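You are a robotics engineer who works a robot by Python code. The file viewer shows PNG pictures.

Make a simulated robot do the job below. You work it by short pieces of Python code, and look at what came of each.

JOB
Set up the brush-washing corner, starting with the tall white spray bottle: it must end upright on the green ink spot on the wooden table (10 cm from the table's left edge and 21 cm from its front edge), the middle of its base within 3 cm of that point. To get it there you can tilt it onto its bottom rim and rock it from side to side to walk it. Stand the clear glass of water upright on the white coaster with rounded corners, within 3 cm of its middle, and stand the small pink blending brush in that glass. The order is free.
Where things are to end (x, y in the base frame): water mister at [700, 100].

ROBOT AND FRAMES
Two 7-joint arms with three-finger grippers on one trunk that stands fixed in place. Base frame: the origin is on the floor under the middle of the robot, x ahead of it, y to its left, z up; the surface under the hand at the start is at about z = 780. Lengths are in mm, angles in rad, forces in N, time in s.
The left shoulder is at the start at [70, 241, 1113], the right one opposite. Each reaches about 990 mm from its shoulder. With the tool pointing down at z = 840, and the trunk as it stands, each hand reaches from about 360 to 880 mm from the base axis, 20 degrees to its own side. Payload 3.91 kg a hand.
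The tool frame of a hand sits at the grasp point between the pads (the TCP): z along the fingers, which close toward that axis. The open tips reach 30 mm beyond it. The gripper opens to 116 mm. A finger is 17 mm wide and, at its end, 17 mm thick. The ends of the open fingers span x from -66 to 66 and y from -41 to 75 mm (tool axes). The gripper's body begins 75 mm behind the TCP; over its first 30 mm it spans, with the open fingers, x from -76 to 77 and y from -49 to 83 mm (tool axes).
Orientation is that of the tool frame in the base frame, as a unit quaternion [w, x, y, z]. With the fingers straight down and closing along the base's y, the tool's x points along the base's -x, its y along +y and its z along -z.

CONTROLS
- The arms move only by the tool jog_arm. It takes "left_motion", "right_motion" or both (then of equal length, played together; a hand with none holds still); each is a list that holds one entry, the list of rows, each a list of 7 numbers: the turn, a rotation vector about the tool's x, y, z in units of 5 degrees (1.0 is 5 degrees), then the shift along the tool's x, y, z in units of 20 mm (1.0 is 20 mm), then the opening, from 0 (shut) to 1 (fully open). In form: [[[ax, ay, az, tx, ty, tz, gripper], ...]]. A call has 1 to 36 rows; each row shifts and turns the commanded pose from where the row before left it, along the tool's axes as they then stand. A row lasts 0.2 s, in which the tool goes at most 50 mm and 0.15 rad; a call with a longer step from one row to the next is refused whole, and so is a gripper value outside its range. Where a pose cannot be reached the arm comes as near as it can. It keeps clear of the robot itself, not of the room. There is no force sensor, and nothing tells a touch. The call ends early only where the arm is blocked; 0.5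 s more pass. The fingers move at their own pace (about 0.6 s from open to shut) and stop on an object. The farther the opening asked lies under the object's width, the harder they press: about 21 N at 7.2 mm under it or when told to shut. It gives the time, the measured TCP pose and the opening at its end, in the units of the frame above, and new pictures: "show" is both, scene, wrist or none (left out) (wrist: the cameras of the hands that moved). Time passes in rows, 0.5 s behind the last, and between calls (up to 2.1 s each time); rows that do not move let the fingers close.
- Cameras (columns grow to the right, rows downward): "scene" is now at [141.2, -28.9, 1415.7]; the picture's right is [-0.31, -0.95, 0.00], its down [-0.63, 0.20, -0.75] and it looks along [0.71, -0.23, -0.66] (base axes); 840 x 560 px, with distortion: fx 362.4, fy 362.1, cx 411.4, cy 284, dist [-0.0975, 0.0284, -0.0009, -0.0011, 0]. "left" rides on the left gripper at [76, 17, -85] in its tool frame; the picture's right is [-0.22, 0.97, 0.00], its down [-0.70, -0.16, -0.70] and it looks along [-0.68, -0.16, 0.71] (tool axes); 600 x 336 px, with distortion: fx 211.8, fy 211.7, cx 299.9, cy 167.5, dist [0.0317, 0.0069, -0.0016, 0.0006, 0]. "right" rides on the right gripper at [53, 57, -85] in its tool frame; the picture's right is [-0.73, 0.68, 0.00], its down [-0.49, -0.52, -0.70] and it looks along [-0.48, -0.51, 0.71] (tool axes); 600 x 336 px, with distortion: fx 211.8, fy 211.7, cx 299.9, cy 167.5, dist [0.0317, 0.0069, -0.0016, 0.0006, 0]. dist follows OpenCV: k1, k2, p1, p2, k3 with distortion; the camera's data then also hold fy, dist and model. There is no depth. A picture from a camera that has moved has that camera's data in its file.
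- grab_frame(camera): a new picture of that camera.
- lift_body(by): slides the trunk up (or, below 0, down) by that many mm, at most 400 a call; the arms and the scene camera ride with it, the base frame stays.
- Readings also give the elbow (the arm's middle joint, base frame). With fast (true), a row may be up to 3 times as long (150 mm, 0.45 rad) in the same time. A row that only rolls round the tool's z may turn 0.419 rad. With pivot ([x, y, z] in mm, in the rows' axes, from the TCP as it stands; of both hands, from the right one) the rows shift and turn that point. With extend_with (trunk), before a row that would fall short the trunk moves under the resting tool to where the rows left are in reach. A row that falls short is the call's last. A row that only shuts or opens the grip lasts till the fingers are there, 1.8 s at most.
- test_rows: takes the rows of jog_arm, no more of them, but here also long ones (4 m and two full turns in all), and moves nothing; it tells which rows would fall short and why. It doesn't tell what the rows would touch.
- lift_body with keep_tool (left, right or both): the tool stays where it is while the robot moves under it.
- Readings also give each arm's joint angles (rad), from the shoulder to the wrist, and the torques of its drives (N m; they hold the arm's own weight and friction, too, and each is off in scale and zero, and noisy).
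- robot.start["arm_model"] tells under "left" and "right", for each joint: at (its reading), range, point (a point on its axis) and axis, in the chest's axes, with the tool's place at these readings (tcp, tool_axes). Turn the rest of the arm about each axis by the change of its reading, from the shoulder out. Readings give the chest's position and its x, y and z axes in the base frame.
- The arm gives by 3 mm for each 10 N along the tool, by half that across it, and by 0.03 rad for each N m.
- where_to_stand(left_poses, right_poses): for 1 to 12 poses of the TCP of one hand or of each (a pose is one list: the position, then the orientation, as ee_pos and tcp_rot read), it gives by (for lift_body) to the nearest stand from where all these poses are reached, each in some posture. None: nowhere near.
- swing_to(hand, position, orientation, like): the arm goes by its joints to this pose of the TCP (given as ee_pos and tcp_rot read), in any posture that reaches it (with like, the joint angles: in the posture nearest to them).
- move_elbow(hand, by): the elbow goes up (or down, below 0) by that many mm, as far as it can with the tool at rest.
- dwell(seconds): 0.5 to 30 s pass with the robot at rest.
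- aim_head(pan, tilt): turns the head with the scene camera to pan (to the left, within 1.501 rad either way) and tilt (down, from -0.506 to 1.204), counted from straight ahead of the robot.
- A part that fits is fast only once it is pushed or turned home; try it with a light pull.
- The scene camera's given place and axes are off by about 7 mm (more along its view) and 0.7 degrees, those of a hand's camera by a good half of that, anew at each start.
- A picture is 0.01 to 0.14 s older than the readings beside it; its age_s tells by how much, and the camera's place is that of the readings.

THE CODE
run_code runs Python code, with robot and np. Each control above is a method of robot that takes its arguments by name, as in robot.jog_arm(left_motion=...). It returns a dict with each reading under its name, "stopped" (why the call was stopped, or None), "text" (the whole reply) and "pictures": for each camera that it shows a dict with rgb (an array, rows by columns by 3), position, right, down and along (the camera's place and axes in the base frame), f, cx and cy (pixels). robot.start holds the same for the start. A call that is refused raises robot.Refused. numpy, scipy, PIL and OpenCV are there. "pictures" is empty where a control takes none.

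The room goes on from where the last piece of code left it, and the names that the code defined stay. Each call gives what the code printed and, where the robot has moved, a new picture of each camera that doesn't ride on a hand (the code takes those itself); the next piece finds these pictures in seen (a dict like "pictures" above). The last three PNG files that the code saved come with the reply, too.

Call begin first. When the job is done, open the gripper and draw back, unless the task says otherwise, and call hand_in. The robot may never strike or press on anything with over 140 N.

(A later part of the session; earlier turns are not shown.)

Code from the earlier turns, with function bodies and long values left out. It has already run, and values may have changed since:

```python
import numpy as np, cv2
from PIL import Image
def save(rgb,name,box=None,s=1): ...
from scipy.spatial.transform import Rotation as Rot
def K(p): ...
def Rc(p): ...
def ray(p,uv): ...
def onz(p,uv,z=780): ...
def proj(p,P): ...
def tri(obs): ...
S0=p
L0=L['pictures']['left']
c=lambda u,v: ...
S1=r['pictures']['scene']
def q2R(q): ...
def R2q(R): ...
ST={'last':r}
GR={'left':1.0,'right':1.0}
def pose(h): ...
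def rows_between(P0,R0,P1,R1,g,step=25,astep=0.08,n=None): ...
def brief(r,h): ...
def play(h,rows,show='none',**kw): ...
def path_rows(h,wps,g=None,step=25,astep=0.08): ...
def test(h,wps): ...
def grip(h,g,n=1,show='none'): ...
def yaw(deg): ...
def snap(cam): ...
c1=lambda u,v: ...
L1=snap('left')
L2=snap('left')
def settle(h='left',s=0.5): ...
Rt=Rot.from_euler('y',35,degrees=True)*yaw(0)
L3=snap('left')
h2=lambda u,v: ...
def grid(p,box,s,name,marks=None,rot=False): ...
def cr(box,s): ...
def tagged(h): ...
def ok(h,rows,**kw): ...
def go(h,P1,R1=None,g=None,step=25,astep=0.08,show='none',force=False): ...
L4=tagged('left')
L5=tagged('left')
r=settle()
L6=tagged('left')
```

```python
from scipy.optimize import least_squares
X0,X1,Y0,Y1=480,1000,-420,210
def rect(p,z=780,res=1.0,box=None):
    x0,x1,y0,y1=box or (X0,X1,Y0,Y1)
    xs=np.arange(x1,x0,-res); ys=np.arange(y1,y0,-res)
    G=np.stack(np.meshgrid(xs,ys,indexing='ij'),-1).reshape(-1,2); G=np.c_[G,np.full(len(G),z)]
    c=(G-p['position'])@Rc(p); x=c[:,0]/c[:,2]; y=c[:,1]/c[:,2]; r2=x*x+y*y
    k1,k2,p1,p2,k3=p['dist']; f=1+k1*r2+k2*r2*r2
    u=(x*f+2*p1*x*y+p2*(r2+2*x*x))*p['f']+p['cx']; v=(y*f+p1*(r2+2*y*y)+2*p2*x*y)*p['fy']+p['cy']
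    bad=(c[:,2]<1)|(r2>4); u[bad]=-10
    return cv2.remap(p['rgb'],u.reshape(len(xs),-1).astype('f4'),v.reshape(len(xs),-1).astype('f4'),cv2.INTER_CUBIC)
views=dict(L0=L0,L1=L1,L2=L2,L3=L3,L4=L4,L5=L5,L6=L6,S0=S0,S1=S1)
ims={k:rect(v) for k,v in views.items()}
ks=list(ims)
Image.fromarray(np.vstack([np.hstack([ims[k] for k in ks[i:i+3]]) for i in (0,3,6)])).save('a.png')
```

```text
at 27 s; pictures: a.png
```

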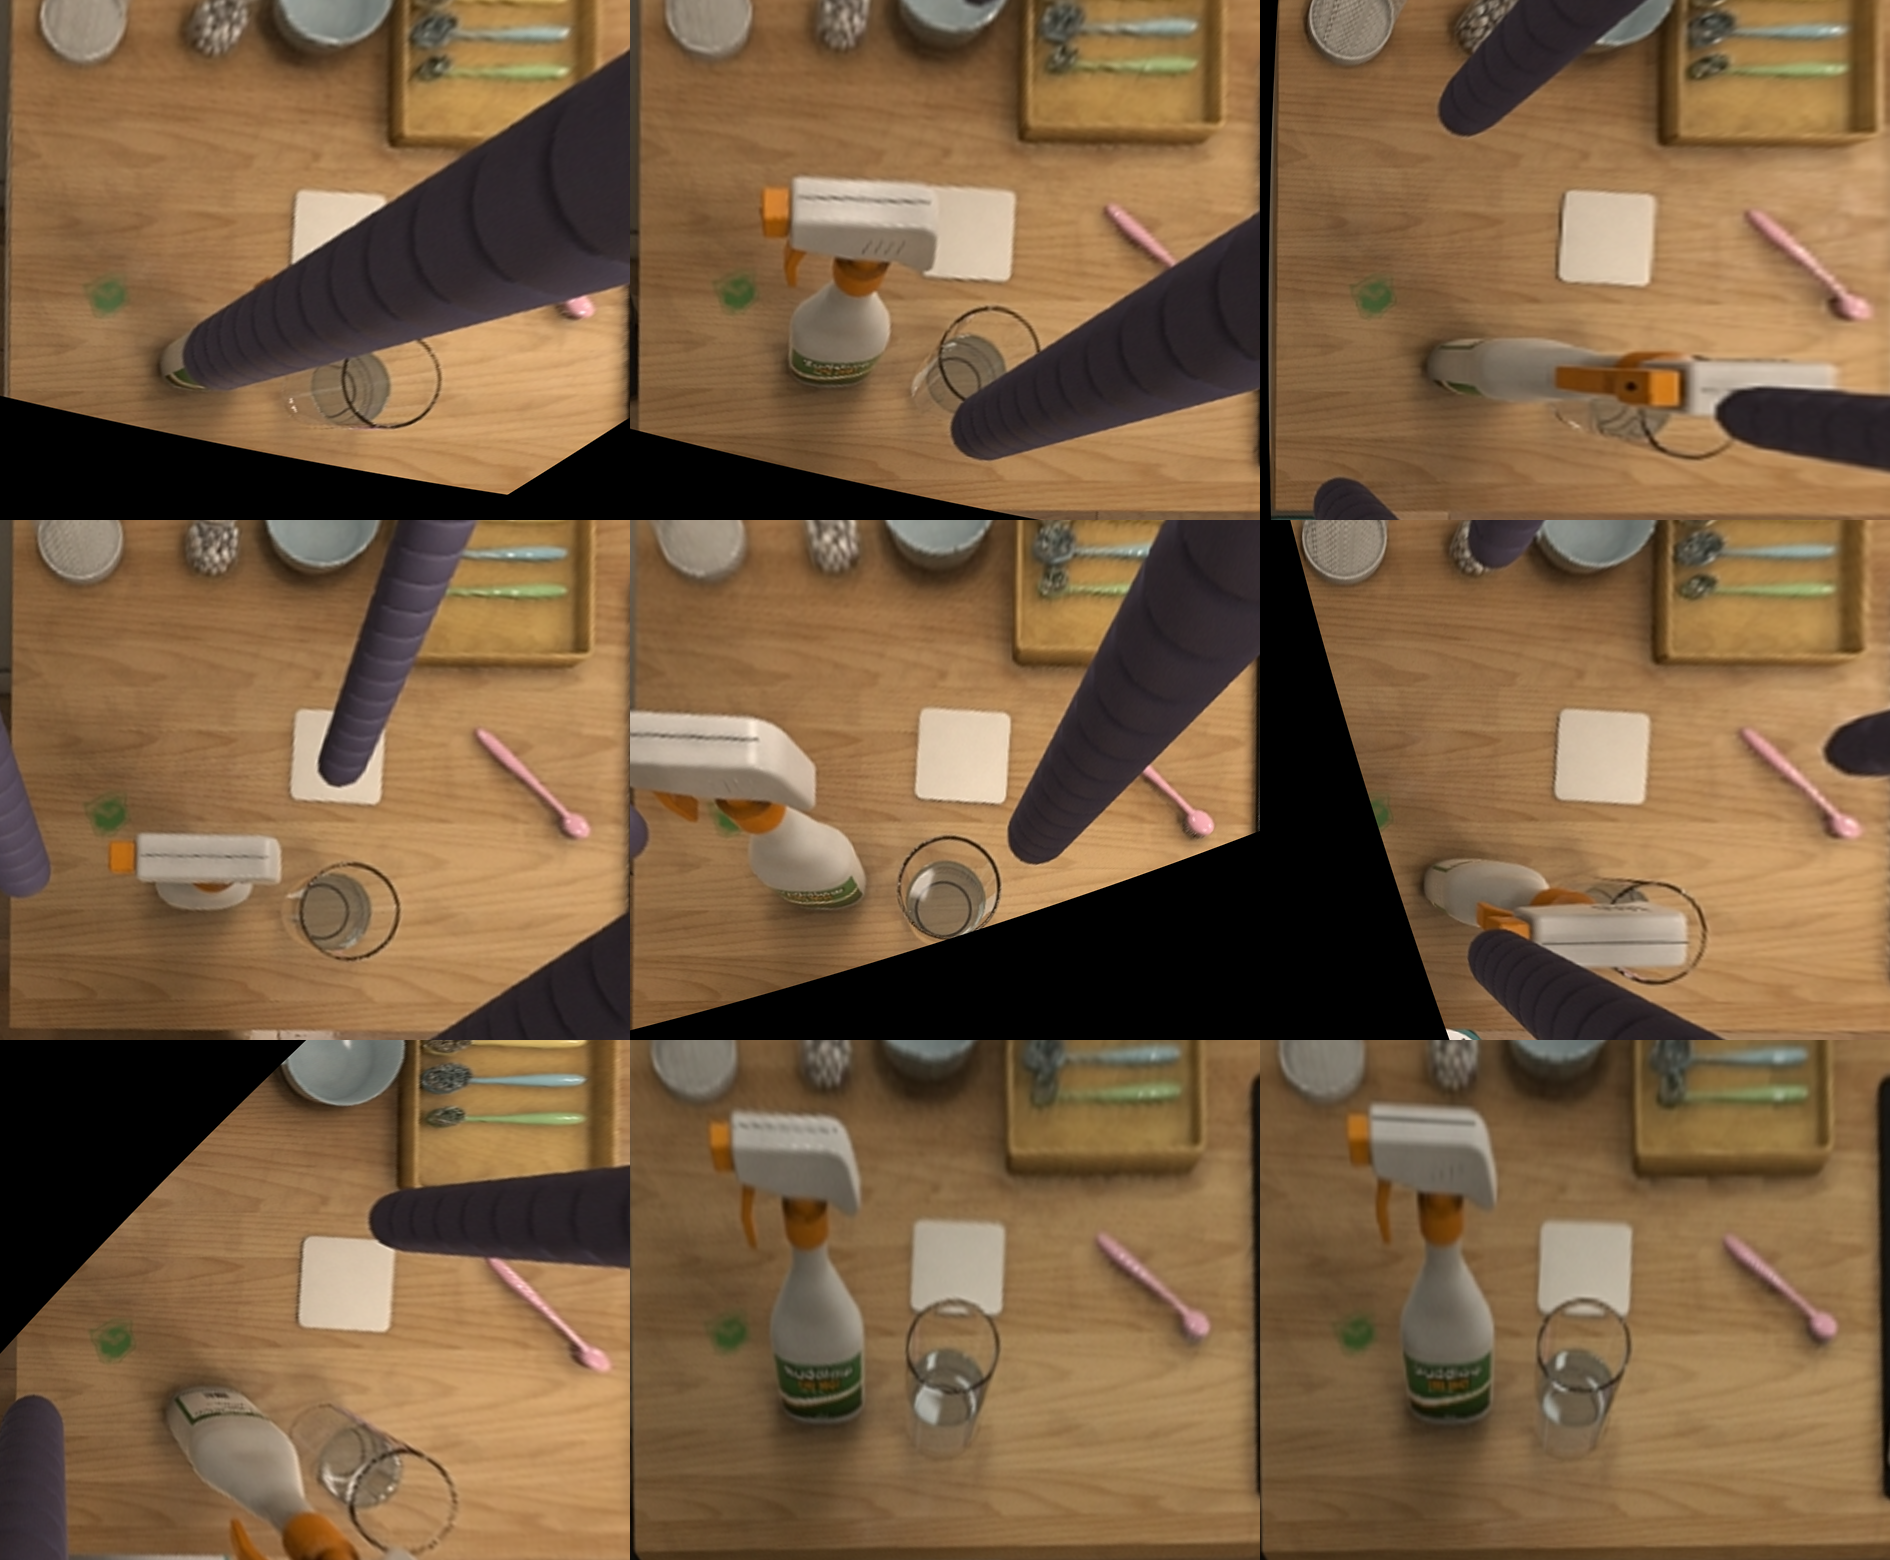

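```python
def hp(im):
    g=cv2.cvtColor(im,cv2.COLOR_RGB2GRAY).astype('f4')+5
    g=np.log(g); return cv2.GaussianBlur(g,(0,0),1.0)-cv2.GaussianBlur(g,(0,0),5)
# features: (x,y) guess, half size, views in which it is clear
feats={'spot':((705,102),22,'L3',['L0','L1','L2','L3','L6','S0','S1']),
 'cFL':((808,-88),12,'L5',['L0','L2','L3','L4','L5','L6','S0','S1']),
 'cFR':((805,-176),12,'L5',['L1','L2','L4','L5','S0','S1']),
 'cNR':((719,-173),12,'L5',['L1','L2','L3','L4','L5','L6','S0','S1']),
 'cNL':((721,-86),12,'L5',['L2','L3','L4','L5','L6','S0','S1']),
 'btail':((785,-272),14,'L3',['L1','L2','L3','L5','S0','S1']),
 'bhead':((695,-365),16,'L3',['L2','L3','L4','L5','L6','S0','S1']),
 'gbrush':((929,-352),12,'L3',['L0','L1','L2','L3','L5','L6','S0','S1'])}
obs=[]
H={k:cv2.cvtColor(v,cv2.COLOR_RGB2LAB).astype('f4') for k,v in ims.items()}
for n,((x,y),s,ref,vs) in feats.items():
    i,j=int(X1-x),int(Y1-y); T=H[ref][i-s:i+s+1,j-s:j+s+1]; out=[]
    for k in vs:
        m=22; A=H[k][i-s-m:i+s+m+1,j-s-m:j+s+m+1]
        C=cv2.matchTemplate(A,T,cv2.TM_CCOEFF_NORMED); a,b=np.unravel_index(C.argmax(),C.shape)
        if min(a,b)==0 or a==C.shape[0]-1 or b==C.shape[1]-1: continue
        da=.5*(C[a-1,b]-C[a+1,b])/(C[a-1,b]-2*C[a,b]+C[a+1,b]); db=.5*(C[a,b-1]-C[a,b+1])/(C[a,b-1]-2*C[a,b]+C[a,b+1])
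        P=np.array([x-(a+da-m),y-(b+db-m),780]); out.append(f'{k}:{P[0]:.1f},{P[1]:.1f}({C.max():.2f})')
        if C.max()>.75: obs.append((n,k,proj(views[k],P)[0]))
    print(n,*out)
c3=cr((170,100),6); cL1=cr((190,30),6); cL2=cr((240,50),6)
obs+=[('seamR','L3',c3(768,345)),('seamR','L1',cL1(494,683)),('seamF','L3',c3(1113,266)),('seamF','L1',cL1(797,635))]
def corr(p,d):
    q=dict(p); R=Rc(p); q['position']=np.array(p['position'])+R@d[:3]; R2=R@Rot.from_rotvec(d[3:]).as_matrix()
    q['right'],q['down'],q['along']=R2.T; return q
def BA(obs,views,cams,prior):
    names=sorted({o[0] for o in obs}); nc=len(cams)
    x0=np.r_[np.zeros(6*nc),np.concatenate([tri([(views[k],uv) for m,k,uv in obs if m==n])[0] for n in names])]
    def f(x):
        res=[]; V={k:corr(v,x[6*cams.index(k[0]):][:6]) for k,v in views.items() if k[0] in cams}
        Pn={n:x[6*nc+3*i:][:3] for i,n in enumerate(names)}
        for n,k,uv in obs: res+=list((proj(V[k],Pn[n])[0]-uv)/0.5)
        for i,cn in enumerate(cams):
            s=(7,.012) if cn=='S' else (3,.006); res+=list(x[6*i:6*i+3]/s[0])+list(x[6*i+3:6*i+6]/s[1])
        res+=prior(Pn); return np.array(res)
    s=least_squares(f,x0,loss='soft_l1',x_scale='jac'); x=s.x
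    return {cn:x[6*i:6*i+6] for i,cn in enumerate(cams)},{n:x[6*nc+3*i:][:3] for i,n in enumerate(names)},s.fun[:2*len(obs)]*.5
D,Pn,res=BA(obs,views,['L','S'],lambda P:[(P['cFL'][2]-P[k][2])/.5 for k in('cFR','cNR','cNL')])
with np.printoptions(precision=4): print(D)
print(Pn); print(np.sqrt((res**2).mean()),np.abs(res).max())
```

```text
spot L0:703.8,102.6(0.96) L1:707.0,103.1(0.99) L2:702.9,95.9(0.98) L3:705.0,102.0(1.00) L6:698.3,96.3(0.98) S0:706.6,111.2(0.97) S1:706.0,114.0(0.97)
cFL L0:806.9,-84.2(0.98) L2:806.8,-93.2(0.97) L3:807.6,-83.2(0.97) L4:808.8,-77.8(0.97) L5:808.0,-88.0(1.00) L6:800.4,-91.8(0.97) S0:816.8,-71.6(0.94) S1:815.6,-68.7(0.94)
cFR L1:807.9,-171.8(0.99) L2:803.9,-181.9(0.99) L4:805.5,-166.5(0.98) L5:805.0,-176.0(1.00) S0:814.9,-161.1(0.98) S1:814.5,-158.2(0.98)
cNR L1:722.0,-168.5(0.99) L2:717.2,-177.8(0.99) L3:719.0,-168.6(0.99) L4:719.9,-163.0(0.95) L5:719.0,-173.0(1.00) L6:711.5,-177.6(0.99) S0:728.5,-159.8(0.95) S1:728.4,-157.5(0.95)
cNL L2:719.4,-90.4(0.98) L3:721.1,-81.9(0.99) L4:722.3,-76.2(0.98) L5:721.0,-86.0(1.00) L6:713.4,-90.1(0.98) S0:730.8,-71.5(0.89) S1:728.7,-69.0(0.89)
btail L1:789.2,-273.1(0.97) L2:785.2,-285.3(0.95) L3:785.0,-272.0(1.00) L5:785.5,-278.5(0.97) S0:799.7,-262.9(0.96) S1:797.3,-261.3(0.95)
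bhead L2:692.9,-383.7(0.95) L3:695.0,-365.0(1.00) L4:696.9,-359.7(0.94) L5:694.7,-373.8(0.96) L6:682.7,-382.7(0.93)
gbrush L0:928.0,-353.5(0.92) L1:934.9,-352.2(0.96) L2:929.8,-370.5(0.94) L3:929.0,-352.0(1.00) L5:929.8,-359.2(0.96) L6:920.3,-369.0(0.93) S0:948.7,-338.1(0.94) S1:946.6,-335.5(0.93)
{'L': array([-2.2449, -2.5094, -1.62  ,  0.0009,  0.0017, -0.0096]), 'S': array([ 6.1268, -0.915 , -0.7588, -0.0054,  0.0057,  0.007 ])}
{'bhead': array([ 691.9, -354.5,  793.9]), 'btail': array([ 781.8, -268.5,  787.1]), 'cFL': array([801.7, -80.9, 786.9]), 'cFR': array([ 799.7, -168.1,  786.8]), 'cNL': array([716.6, -79.9, 786.9]), 'cNR': array([ 715.3, -166. ,  786.8]), 'gbrush': array([ 919. , -339.7,  793.6]), 'seamF': array([ 631.9,   48.7, 1008.1]), 'seamR': array([ 632.2,  -15.5, 1005.7]), 'spot': array([699.2, 101.3, 783.7])}
0.20745455472227364 0.6278009206868376
at 27 s; pictures: none, as the robot has not moved
```

```python
D,Pn,res=BA(obs,views,['L','S'],lambda P:[(P['cFL'][2]-P[k][2])/.5 for k in('cFR','cNR','cNL')]+list((P['spot']-[700,100,780])/[2,2,1]))
with np.printoptions(precision=4): print(D)
print(Pn); print(np.sqrt((res**2).mean()))
V={k:corr(v,D[k[0]]) for k,v in views.items()}
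def ring(cx,cy,z,a,b,e=2.,psi=0):
    t=np.linspace(0,2*np.pi,61); x=a*np.sign(np.cos(t))*np.abs(np.cos(t))**(2/e); y=b*np.sign(np.sin(t))*np.abs(np.sin(t))**(2/e)
    c,s=np.cos(psi),np.sin(psi); return np.c_[cx+c*x-s*y,cy+s*x+c*y,np.full(61,z)]
def around(p,P,w,h,s,marks):
    u,v=proj(p,P)[0]; b=(int(u-w/2),int(v-h/2)); return grid(p,(b[0],b[1],b[0]+w,b[1]+h),s,None,marks)
def botmodel(x,y,psi=0):
    return [ring(x,y,781,23,39,2.5,psi),ring(x,y,850,25,42,2.5,psi),ring(x,y,935,16,16),ring(x,y,1004,13,13,20,psi)]
M=botmodel(632,10)+[ring(614,-100,780,33,33),ring(614,-100,880,39,39)]
T=[around(V[k],[632,-10,880],150,150,4,M) for k in ('L1','L2','L3','L4','L6','S1')]
Image.fromarray(np.vstack([np.hstack(T[:3]),np.hstack(T[3:])])).save('a.png')
```

```text
{'L': array([-2.0982, -3.2826, -1.516 ,  0.0009,  0.0011, -0.0092]), 'S': array([ 5.4598,  0.923 , -0.4576, -0.0046,  0.007 ,  0.0063])}
{'bhead': array([ 691.5, -355.2,  792.6]), 'btail': array([ 781.7, -269.1,  785.7]), 'cFL': array([801.8, -81.2, 785.2]), 'cFR': array([ 799.8, -168.6,  785.2]), 'cNL': array([716.5, -80.1, 785.3]), 'cNR': array([ 715.2, -166.5,  785.2]), 'gbrush': array([ 919.2, -340.7,  792.2]), 'seamF': array([ 631.2,   48.9, 1007.8]), 'seamR': array([ 631.5,  -15.3, 1005.4]), 'spot': array([699.3, 101.2, 781. ])}
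0.22022458732479067
at 27 s; pictures: a.png
```

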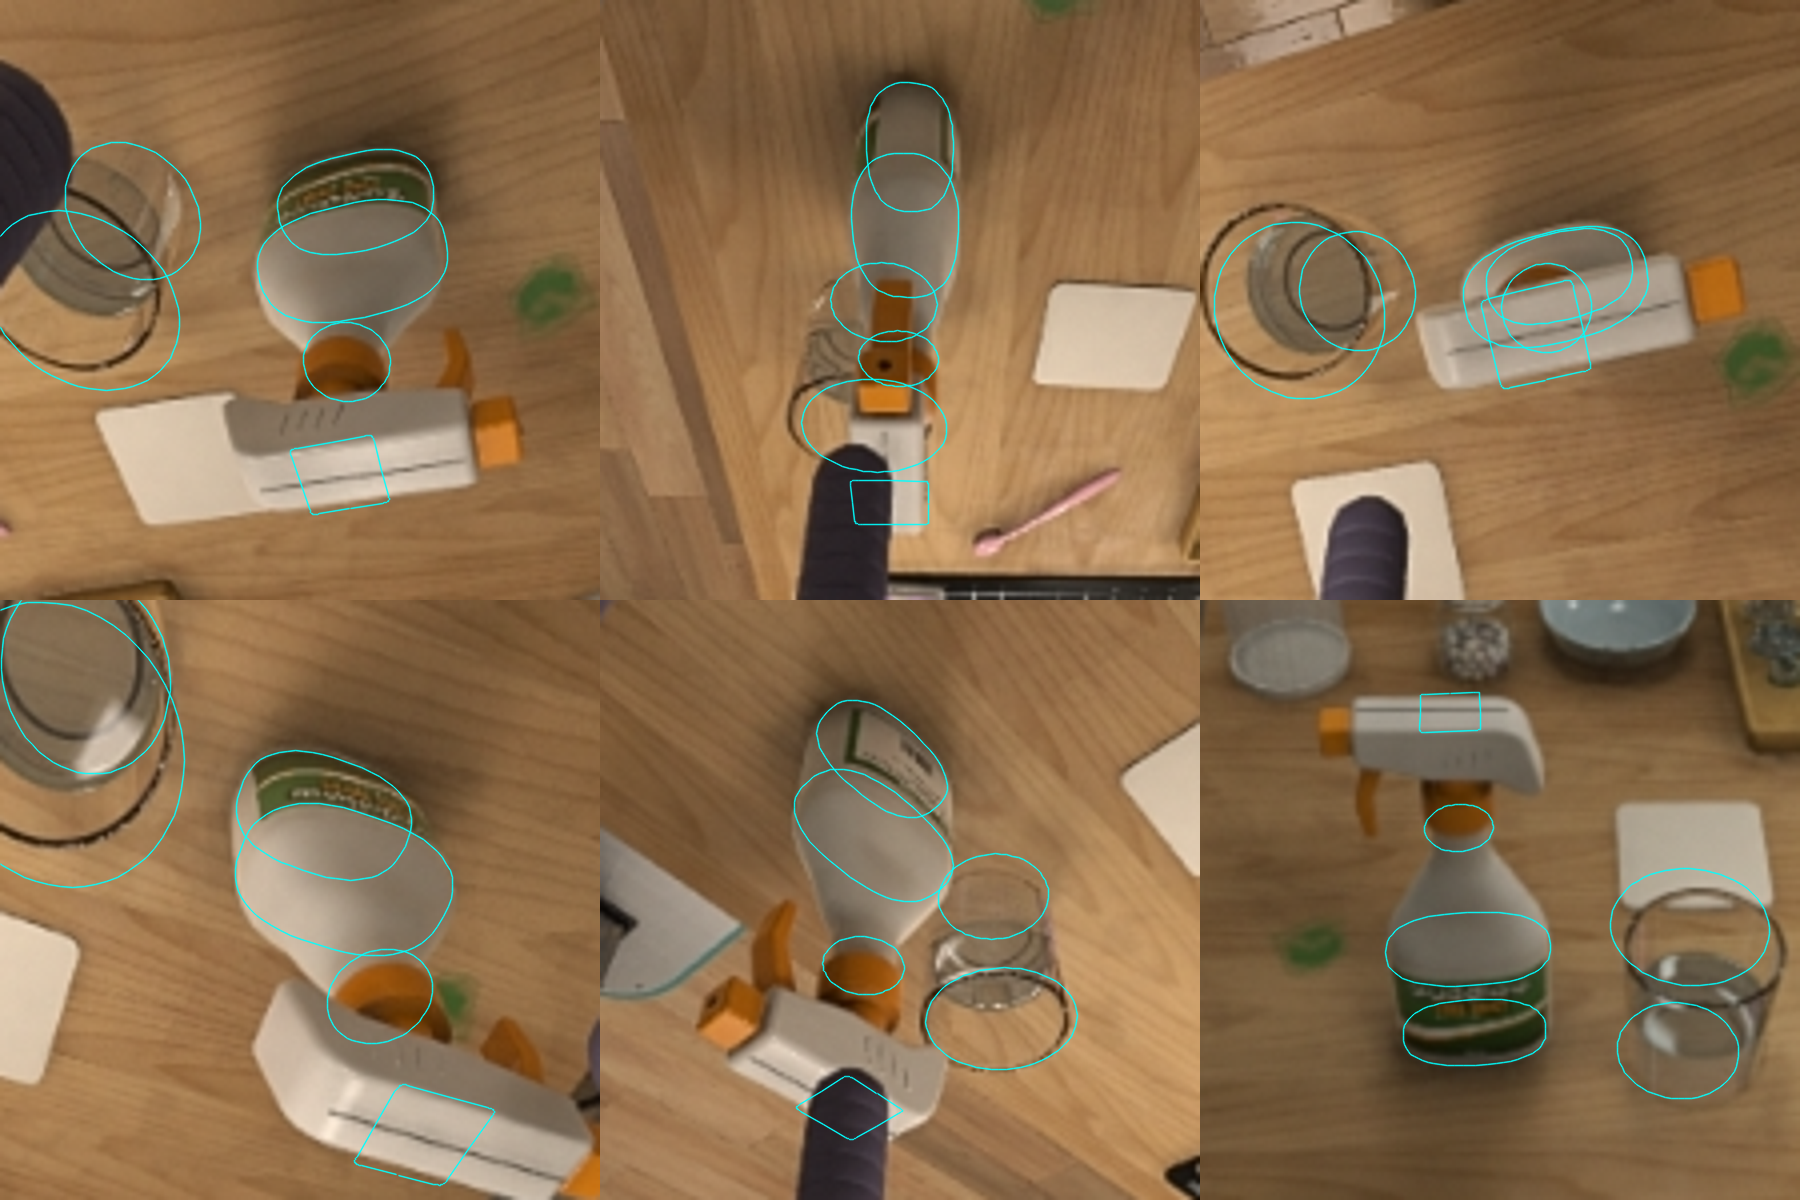

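```python
def cam(h):
    p=snap(h); k={'left':'L','right':'Rr','scene':'S'}[h]
    return corr(p,D[k]) if k in D else p
def fine(h,P,R,tol=1.0,n=3):
    for i in range(n):
        P0,R0=pose(h)
        if np.linalg.norm(P0-P)<tol and (R0.inv()*R).magnitude()<0.006: break
        play(h,rows_between(P0,R0,np.array(P,float),R,GR[h],n=2)+[[0,0,0,0,0,0,GR[h]]]*2)
go('left',[624.3,14,1080],yaw(-90)); fine('left',[624.3,14,1080],yaw(-90))
go('left',[624.3,14,1045],yaw(-90),step=12); fine('left',[624.3,14,1045],yaw(-90))
print(ST['last']['left_joint angles'])
A=cam('left')
def headbox(x,y,psi=0,z=1005):
    c,s=np.cos(psi),np.sin(psi); pts=np.array([[-13,-35],[13,-35],[13,42],[-13,42],[-13,-35]])
    return [np.c_[x+c*pts[:,0]-s*pts[:,1],y+s*pts[:,0]+c*pts[:,1],np.full(5,z)],np.array([[x+s*25,y-c*25,z],[x-s*39,y+c*39,z]])]
grid(A,(150,0,450,260),4,'a.png',headbox(631.3,10))
```

```text
left t 28.8 pos [625.5, 12.9, 1077.6] x [-0.    1.    0.01] z [ 0.01  0.01 -1.  ] w 116.0 stopped None
left t 29.7 pos [624.4, 14.9, 1078.7] x [-0.003  1.    -0.006] z [-0.006 -0.006 -1.   ] w 116.0 stopped None
left t 30.6 pos [623.5, 14.1, 1080.8] x [ 0.     1.    -0.004] z [ 0.004 -0.004 -1.   ] w 116.0 stopped None
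left t 31.5 pos [624.9, 13.6, 1079.4] x [-0.003  1.     0.004] z [ 0.001  0.004 -1.   ] w 116.0 stopped None
left t 32.6 pos [623.1, 15.5, 1045.7] x [-0.001  1.    -0.003] z [-0.003 -0.003 -1.   ] w 116.0 stopped None
left t 33.5 pos [625.5, 12.3, 1045.6] x [-0.001  1.    -0.001] z [-0.004 -0.001 -1.   ] w 116.0 stopped None
left t 34.5 pos [623.6, 13.4, 1044.1] x [0.006 1.    0.   ] z [ 0.003 -0.    -1.   ] w 116.0 stopped None
left t 35.3 pos [623.8, 13.5, 1044.0] x [-0.004  1.     0.001] z [ 0.001  0.001 -1.   ] w 116.0 stopped None
[2.316, 0.209, 0.908, 1.442, -0.3, -1.566, -0.237]
at 35 s; pictures: scene, a.png
```

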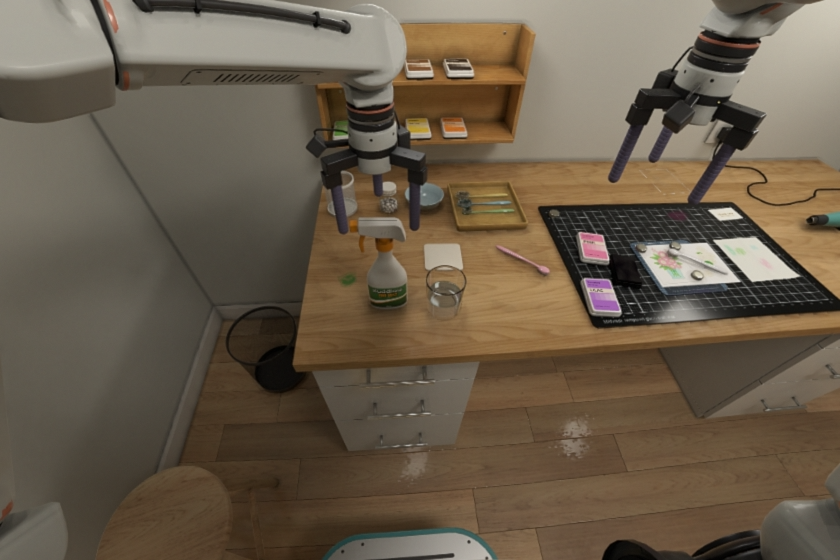

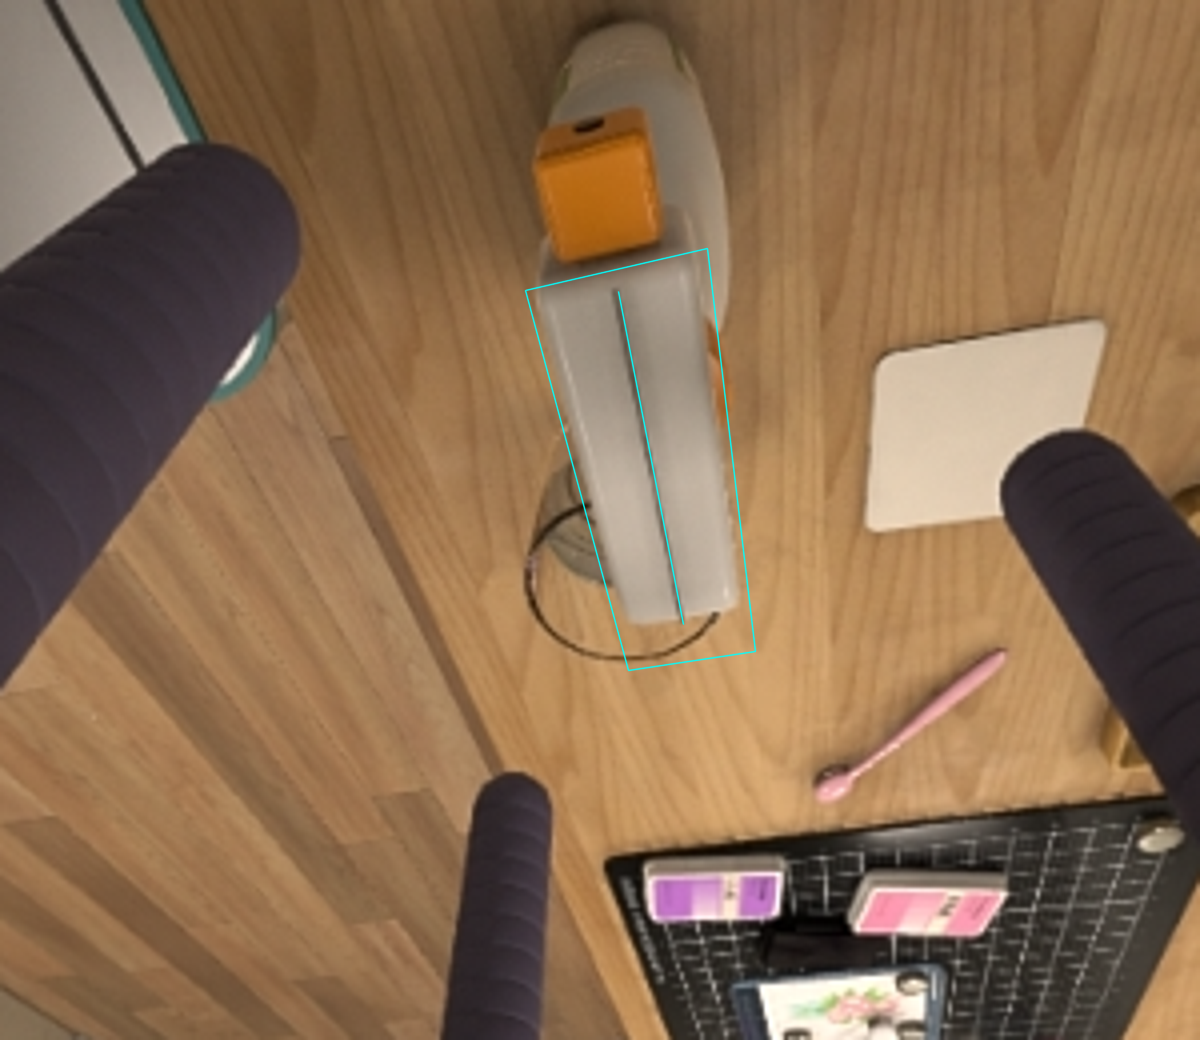

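```python
CMD={h:pose(h) for h in('left','right')}
def integrate(P,R,rows):
    for w in rows:
        P=P+R.apply(np.array(w[3:6])*20); R=R*Rot.from_rotvec(np.radians(np.array(w[:3])*5))
    return P,R
def path_rows(h,wps,g=None,step=25,astep=0.08):
    P,R=CMD[h]; rows=[]
    if g is None: g=GR[h]
    for P1,R1 in wps:
        P1=np.array(P1,float); R1=R if R1 is None else R1
        rows+=rows_between(P,R,P1,R1,g,step,astep); P,R=P1,R1
    return rows
def err(h):
    P,R=pose(h); return P-CMD[h][0],np.degrees((R*CMD[h][1].inv()).as_rotvec())
def play(h,rows,show='none',**kw):
    for i in range(0,len(rows),36):
        last=i+36>=len(rows)
        r=robot.jog_arm(**{h+'_motion':[rows[i:i+36]]},show=show if last else 'none',**kw)
        ST['last']=r; CMD[h]=integrate(*CMD[h],rows[i:i+36])
        if r['stopped']:
            print('STOPPED',r['text']); CMD[h]=pose(h); raise RuntimeError('stopped')
    e=err(h); print(h,'t',r['t'],'pos',r[h+'_ee_pos'],'err',e[0],'deg',e[1],'w',r[h+'_gripper_width'],'tq',r[h+'_joint torques']); return r
go('left',[624.4,13,996],yaw(-90),step=8)
grip('left',0.5,3)
A=cam('left'); S=cam('scene')
grid(A,(0,0,600,336),2,'a.png',headbox(631.3,10)); grid(S,(300,140,480,330),5,'b.png');
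```

```text
left t 37.1 pos [624.7, 14.6, 997.2] err [0.3 1.6 1.2] deg [ 0.1  0.1 -0.3] w 116.0 tq [30.14, 3.16, 8.27, -7.88, -0.06, 0.03, -0.07]
left t 38.5 pos [625.2, 14.4, 997.6] err [0.8 1.4 1.6] deg [ 0.2  0.2 -0.3] w 57.8 tq [29.45, 3.72, 9.32, -7.53, 0.09, 0.07, -0.03]
at 39 s; pictures: scene, a.png, b.png
```

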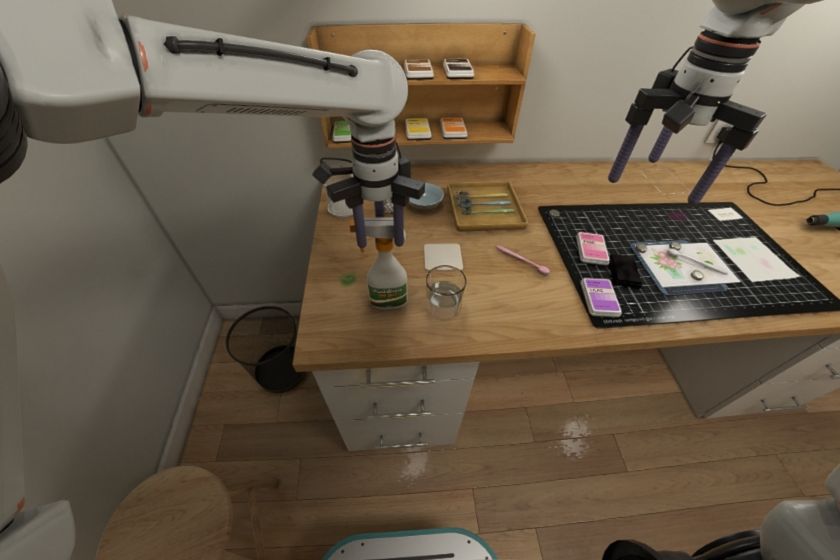

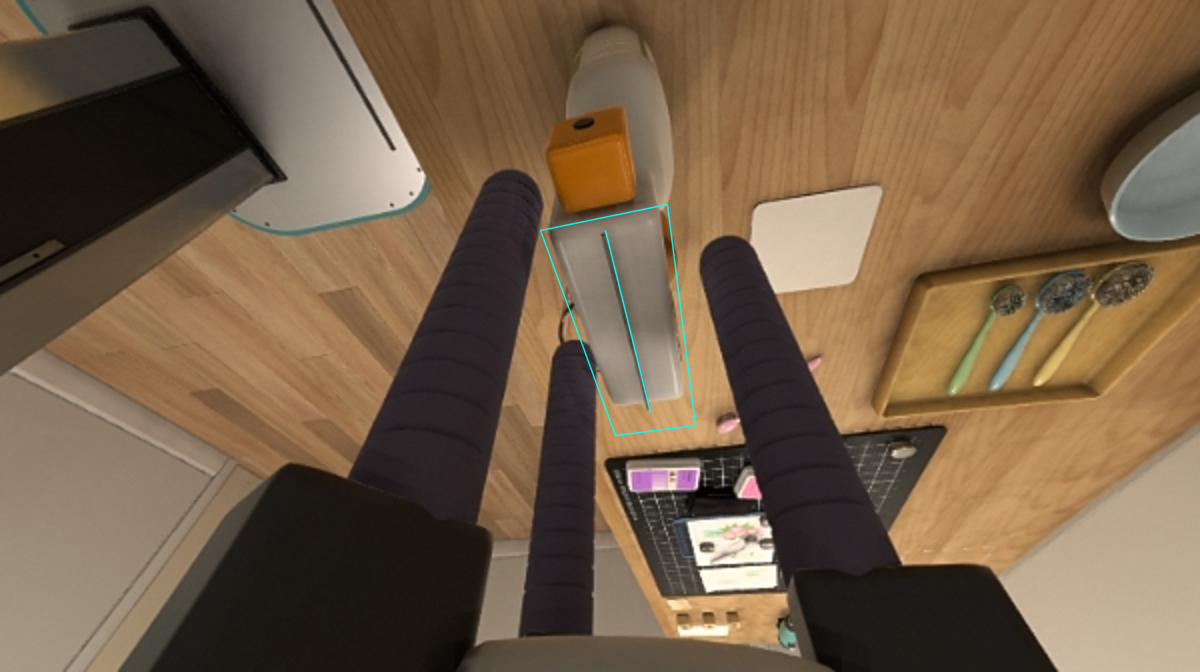

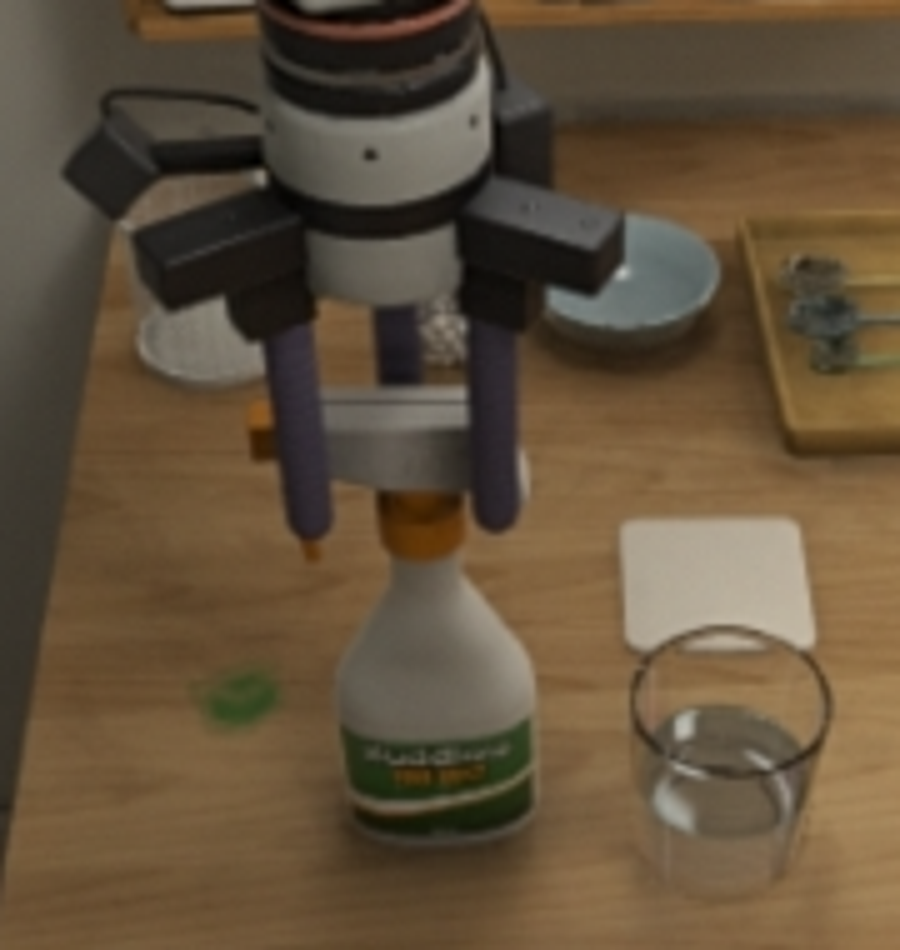

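```python
play('left',[[0,0,0,0,0,0,g] for g in (.45,.41,.37,.33,.29,.25,.22,.22,.22)]); GR['left']=.22
r=settle(); print(r['left_joint torques'])
A=cam('left'); S=cam('scene')
grid(A,(0,0,600,336),2,'a.png',headbox(631.3,10)); grid(S,(300,140,480,330),5,'b.png',botmodel(631.2,10)[:2]);
AX,AY,EE=22.5,38.,2.4
tt=np.linspace(0,2*np.pi,1441)
RIM=np.c_[AX*np.sign(np.cos(tt))*np.abs(np.cos(tt))**(2/EE),AY*np.sign(np.sin(tt))*np.abs(np.sin(tt))**(2/EE),0*tt]
def supp(phi): 
    n=np.array([np.cos(phi),np.sin(phi),0]); return RIM[(RIM@n).argmax()],n
Rz=lambda a:Rot.from_euler('z',a)
def total(phi,dpsi,n=6):
    p_,_=supp(phi); return n*(Rz(dpsi).apply(-p_)+p_)[:2]
best=min(((np.linalg.norm(total(np.radians(a),np.radians(b))-[68.8,90]),a,b) for a in np.arange(120,175,1.) for b in np.arange(25,50,.5)))
print(best,supp(np.radians(best[1])))
```

```text
left t 41.3 pos [624.9, 14.6, 997.6] err [0.5 1.6 1.6] deg [-0.   0.  -0.3] w 37.3 tq [29.79, 3.91, 8.77, -7.57, -0.01, -0.1, 0.03]
left t 41.8 pos [624.9, 14.6, 997.6] x [0.006 1.    0.   ] z [ 0.  0. -1.] w 37.3 stopped None
[29.24, 3.92, 8.8, -7.35, -0.05, -0.07, -0.05]
(np.float64(0.8496259340563158), np.float64(155.0), np.float64(34.5)) (array([-18.2,  25.9,   0. ]), array([-0.9,  0.4,  0. ]))
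at 42 s; pictures: scene, a.png, b.png
```

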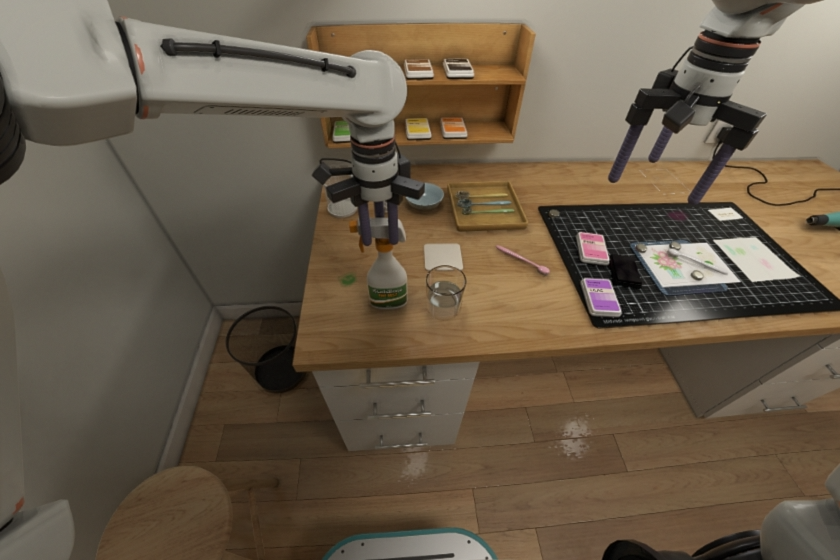

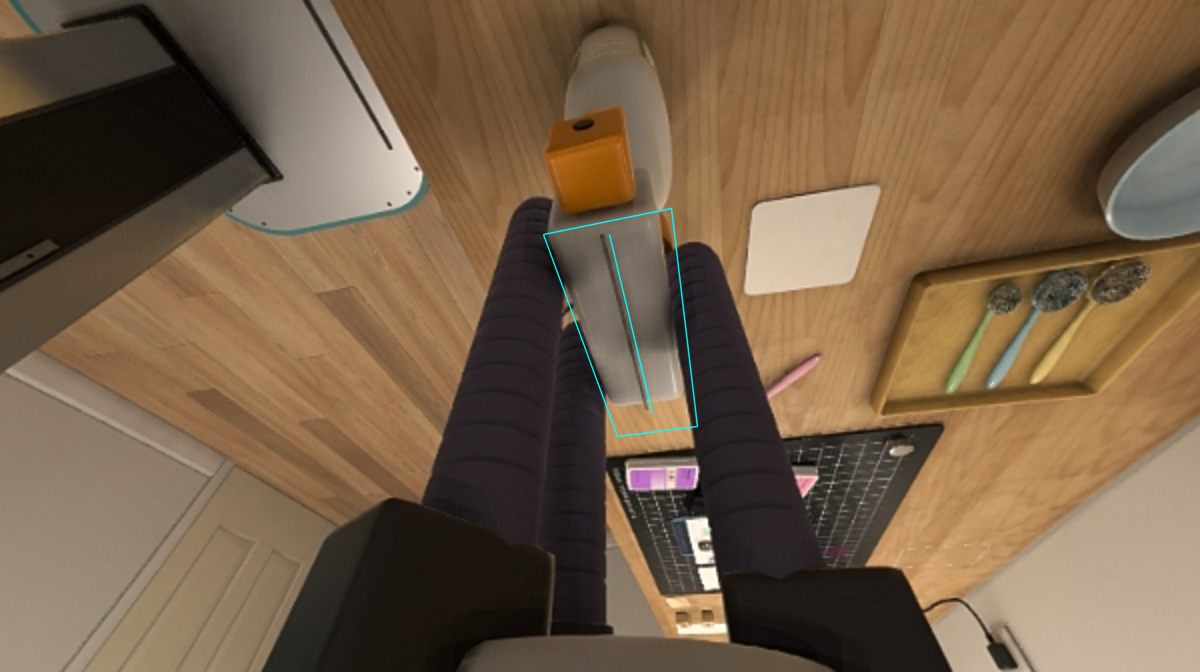

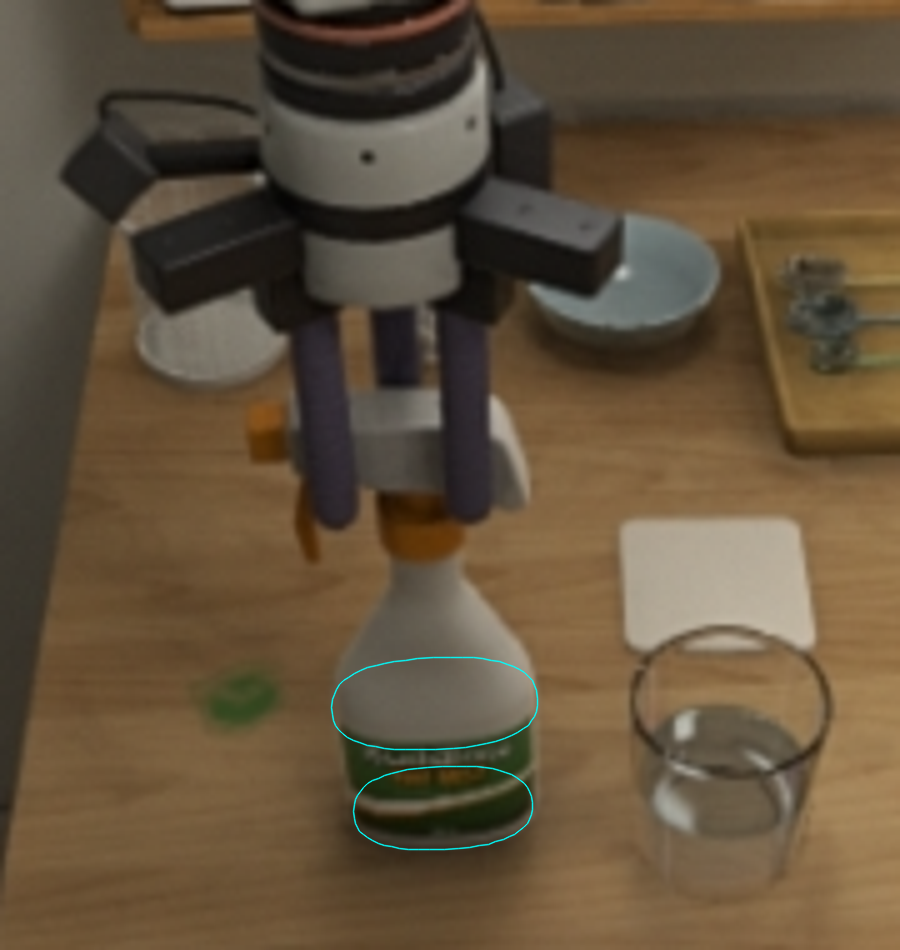

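```python
A_ref=A
B={'c':np.array([631.,10,780]),'psi':0.}
REL=(CMD['left'][0]-B['c'],CMD['left'][1])      # TCP in the bottle frame
RELm=(pose('left')[0]-B['c'],pose('left')[1])
BIAS=np.array([0,0,-1.2])
def bpose(c,psi0,phi,theta,dpsi):
    p_,n=supp(phi); W=c+Rz(psi0).apply(p_)
    Rb=Rz(psi0+dpsi)*Rot.from_rotvec(np.cross([0,0,1],n)*theta)
    return W-Rb.apply(p_),Rb
def tcp_of(cb,Rb): return cb+Rb.apply(REL[0])+BIAS,Rb*REL[1]
def phase(kind,phi,dpsi,theta=np.radians(8)):
    if kind=='tilt': seq=[(theta*s,0) for s in np.linspace(0,1,6)[1:]]+[(theta,0)]
    if kind=='swing': seq=[(theta,dpsi*s) for s in np.linspace(0,1,10)[1:]]+[(theta,dpsi)]
    if kind=='lower': seq=[(theta*s,dpsi) for s in np.linspace(1,0,6)[1:]]+[(0,dpsi)]
    return [tcp_of(*bpose(B['c'],B['psi'],phi,t,d)) for t,d in seq]
def commit(phi,dpsi):
    B['c']=bpose(B['c'],B['psi'],phi,0,dpsi)[0]; B['psi']+=dpsi
def bmeas():
    P,R=pose('left'); Rb=R*RELm[1].inv(); cb=P-Rb.apply(RELm[0]); rim=cb+Rb.apply(RIM)
    return cb,Rb,rim
def look_b(name='b.png'):
    cb,Rb,rim=bmeas(); print('base by hand pose',cb,'rim z min/max',rim[:,2].min().round(1),rim[:,2].max().round(1),'yaw',np.degrees(Rb.as_euler('zyx')))
    S=cam('scene'); A=cam('left')
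    a=grid(S,(300,180,460,330),5,None,[rim[::20]]); b=grid(A,(220,0,380,150),5,None,[rim[::20]])
    Image.fromarray(np.hstack([a,b])).save(name)
phi,dpsi=np.radians(155),np.radians(34.5)
allw=phase('tilt',phi,dpsi)+phase('swing',phi,dpsi)+phase('lower',phi,dpsi)
rows=path_rows('left',allw); print(len(rows),ok('left',rows))
play('left',path_rows('left',phase('tilt',phi,dpsi)))
look_b()
```

```text
22 True
left t 43.3 pos [597.0, 28.1, 997.4] err [0.  2.3 1.9] deg [ 0.  -0.4 -0.4] w 37.3 tq [25.43, 2.46, 7.53, -5.87, 0.41, -0.22, 0.12]
base by hand pose [631.8  10.5 783.2] rim z min/max 779.2 787.1 yaw [-0.3 -7.6 -3.5]
at 43 s; pictures: scene, b.png
```

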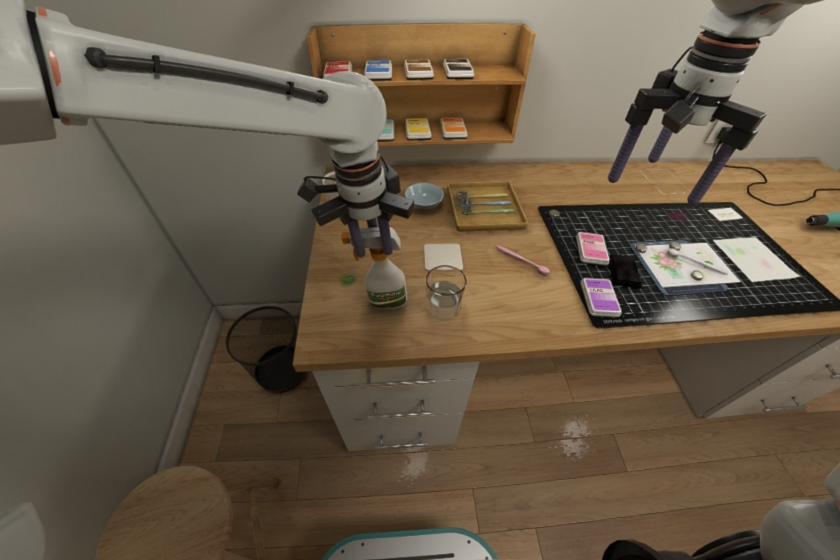

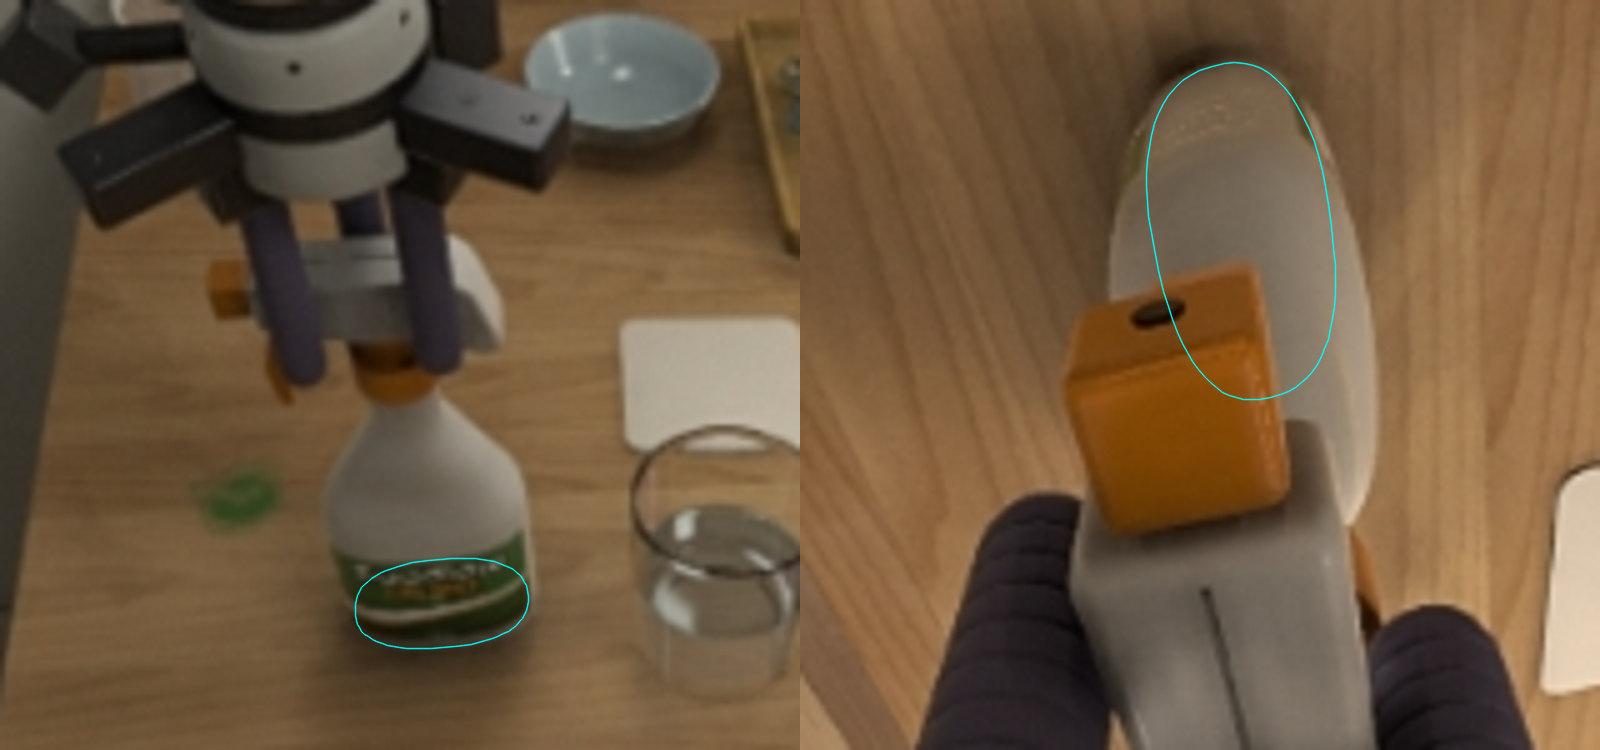

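```python
play('left',path_rows('left',phase('swing',phi,dpsi))); look_b('a.png')
play('left',path_rows('left',phase('lower',phi,dpsi))); commit(phi,dpsi); print(B); look_b()
```

```text
left t 45.4 pos [603.8, 21.1, 997.3] err [-1.7  2.5  1.8] deg [ 0.2  0.5 -0.3] w 37.3 tq [24.97, 3.93, 6.57, -8.4, -0.36, -0.08, 0.02]
base by hand pose [639.5  26.5 782.6] rim z min/max 779.0 786.1 yaw [34.6 -7.4  1.5]
left t 46.9 pos [633.6, 26.3, 997.1] err [-1.8  2.7  2.3] deg [0.2 0.6 0.2] w 37.3 tq [25.66, 2.26, 5.34, -8.4, -0.56, 0.72, 0.09]
{'c': array([642.5,  24.9, 780. ]), 'psi': np.float64(0.6021385919380436)}
base by hand pose [639.1  26.7 779.4] rim z min/max 779.1 779.8 yaw [35.   0.6  0.2]
at 47 s; pictures: scene, a.png, b.png
```

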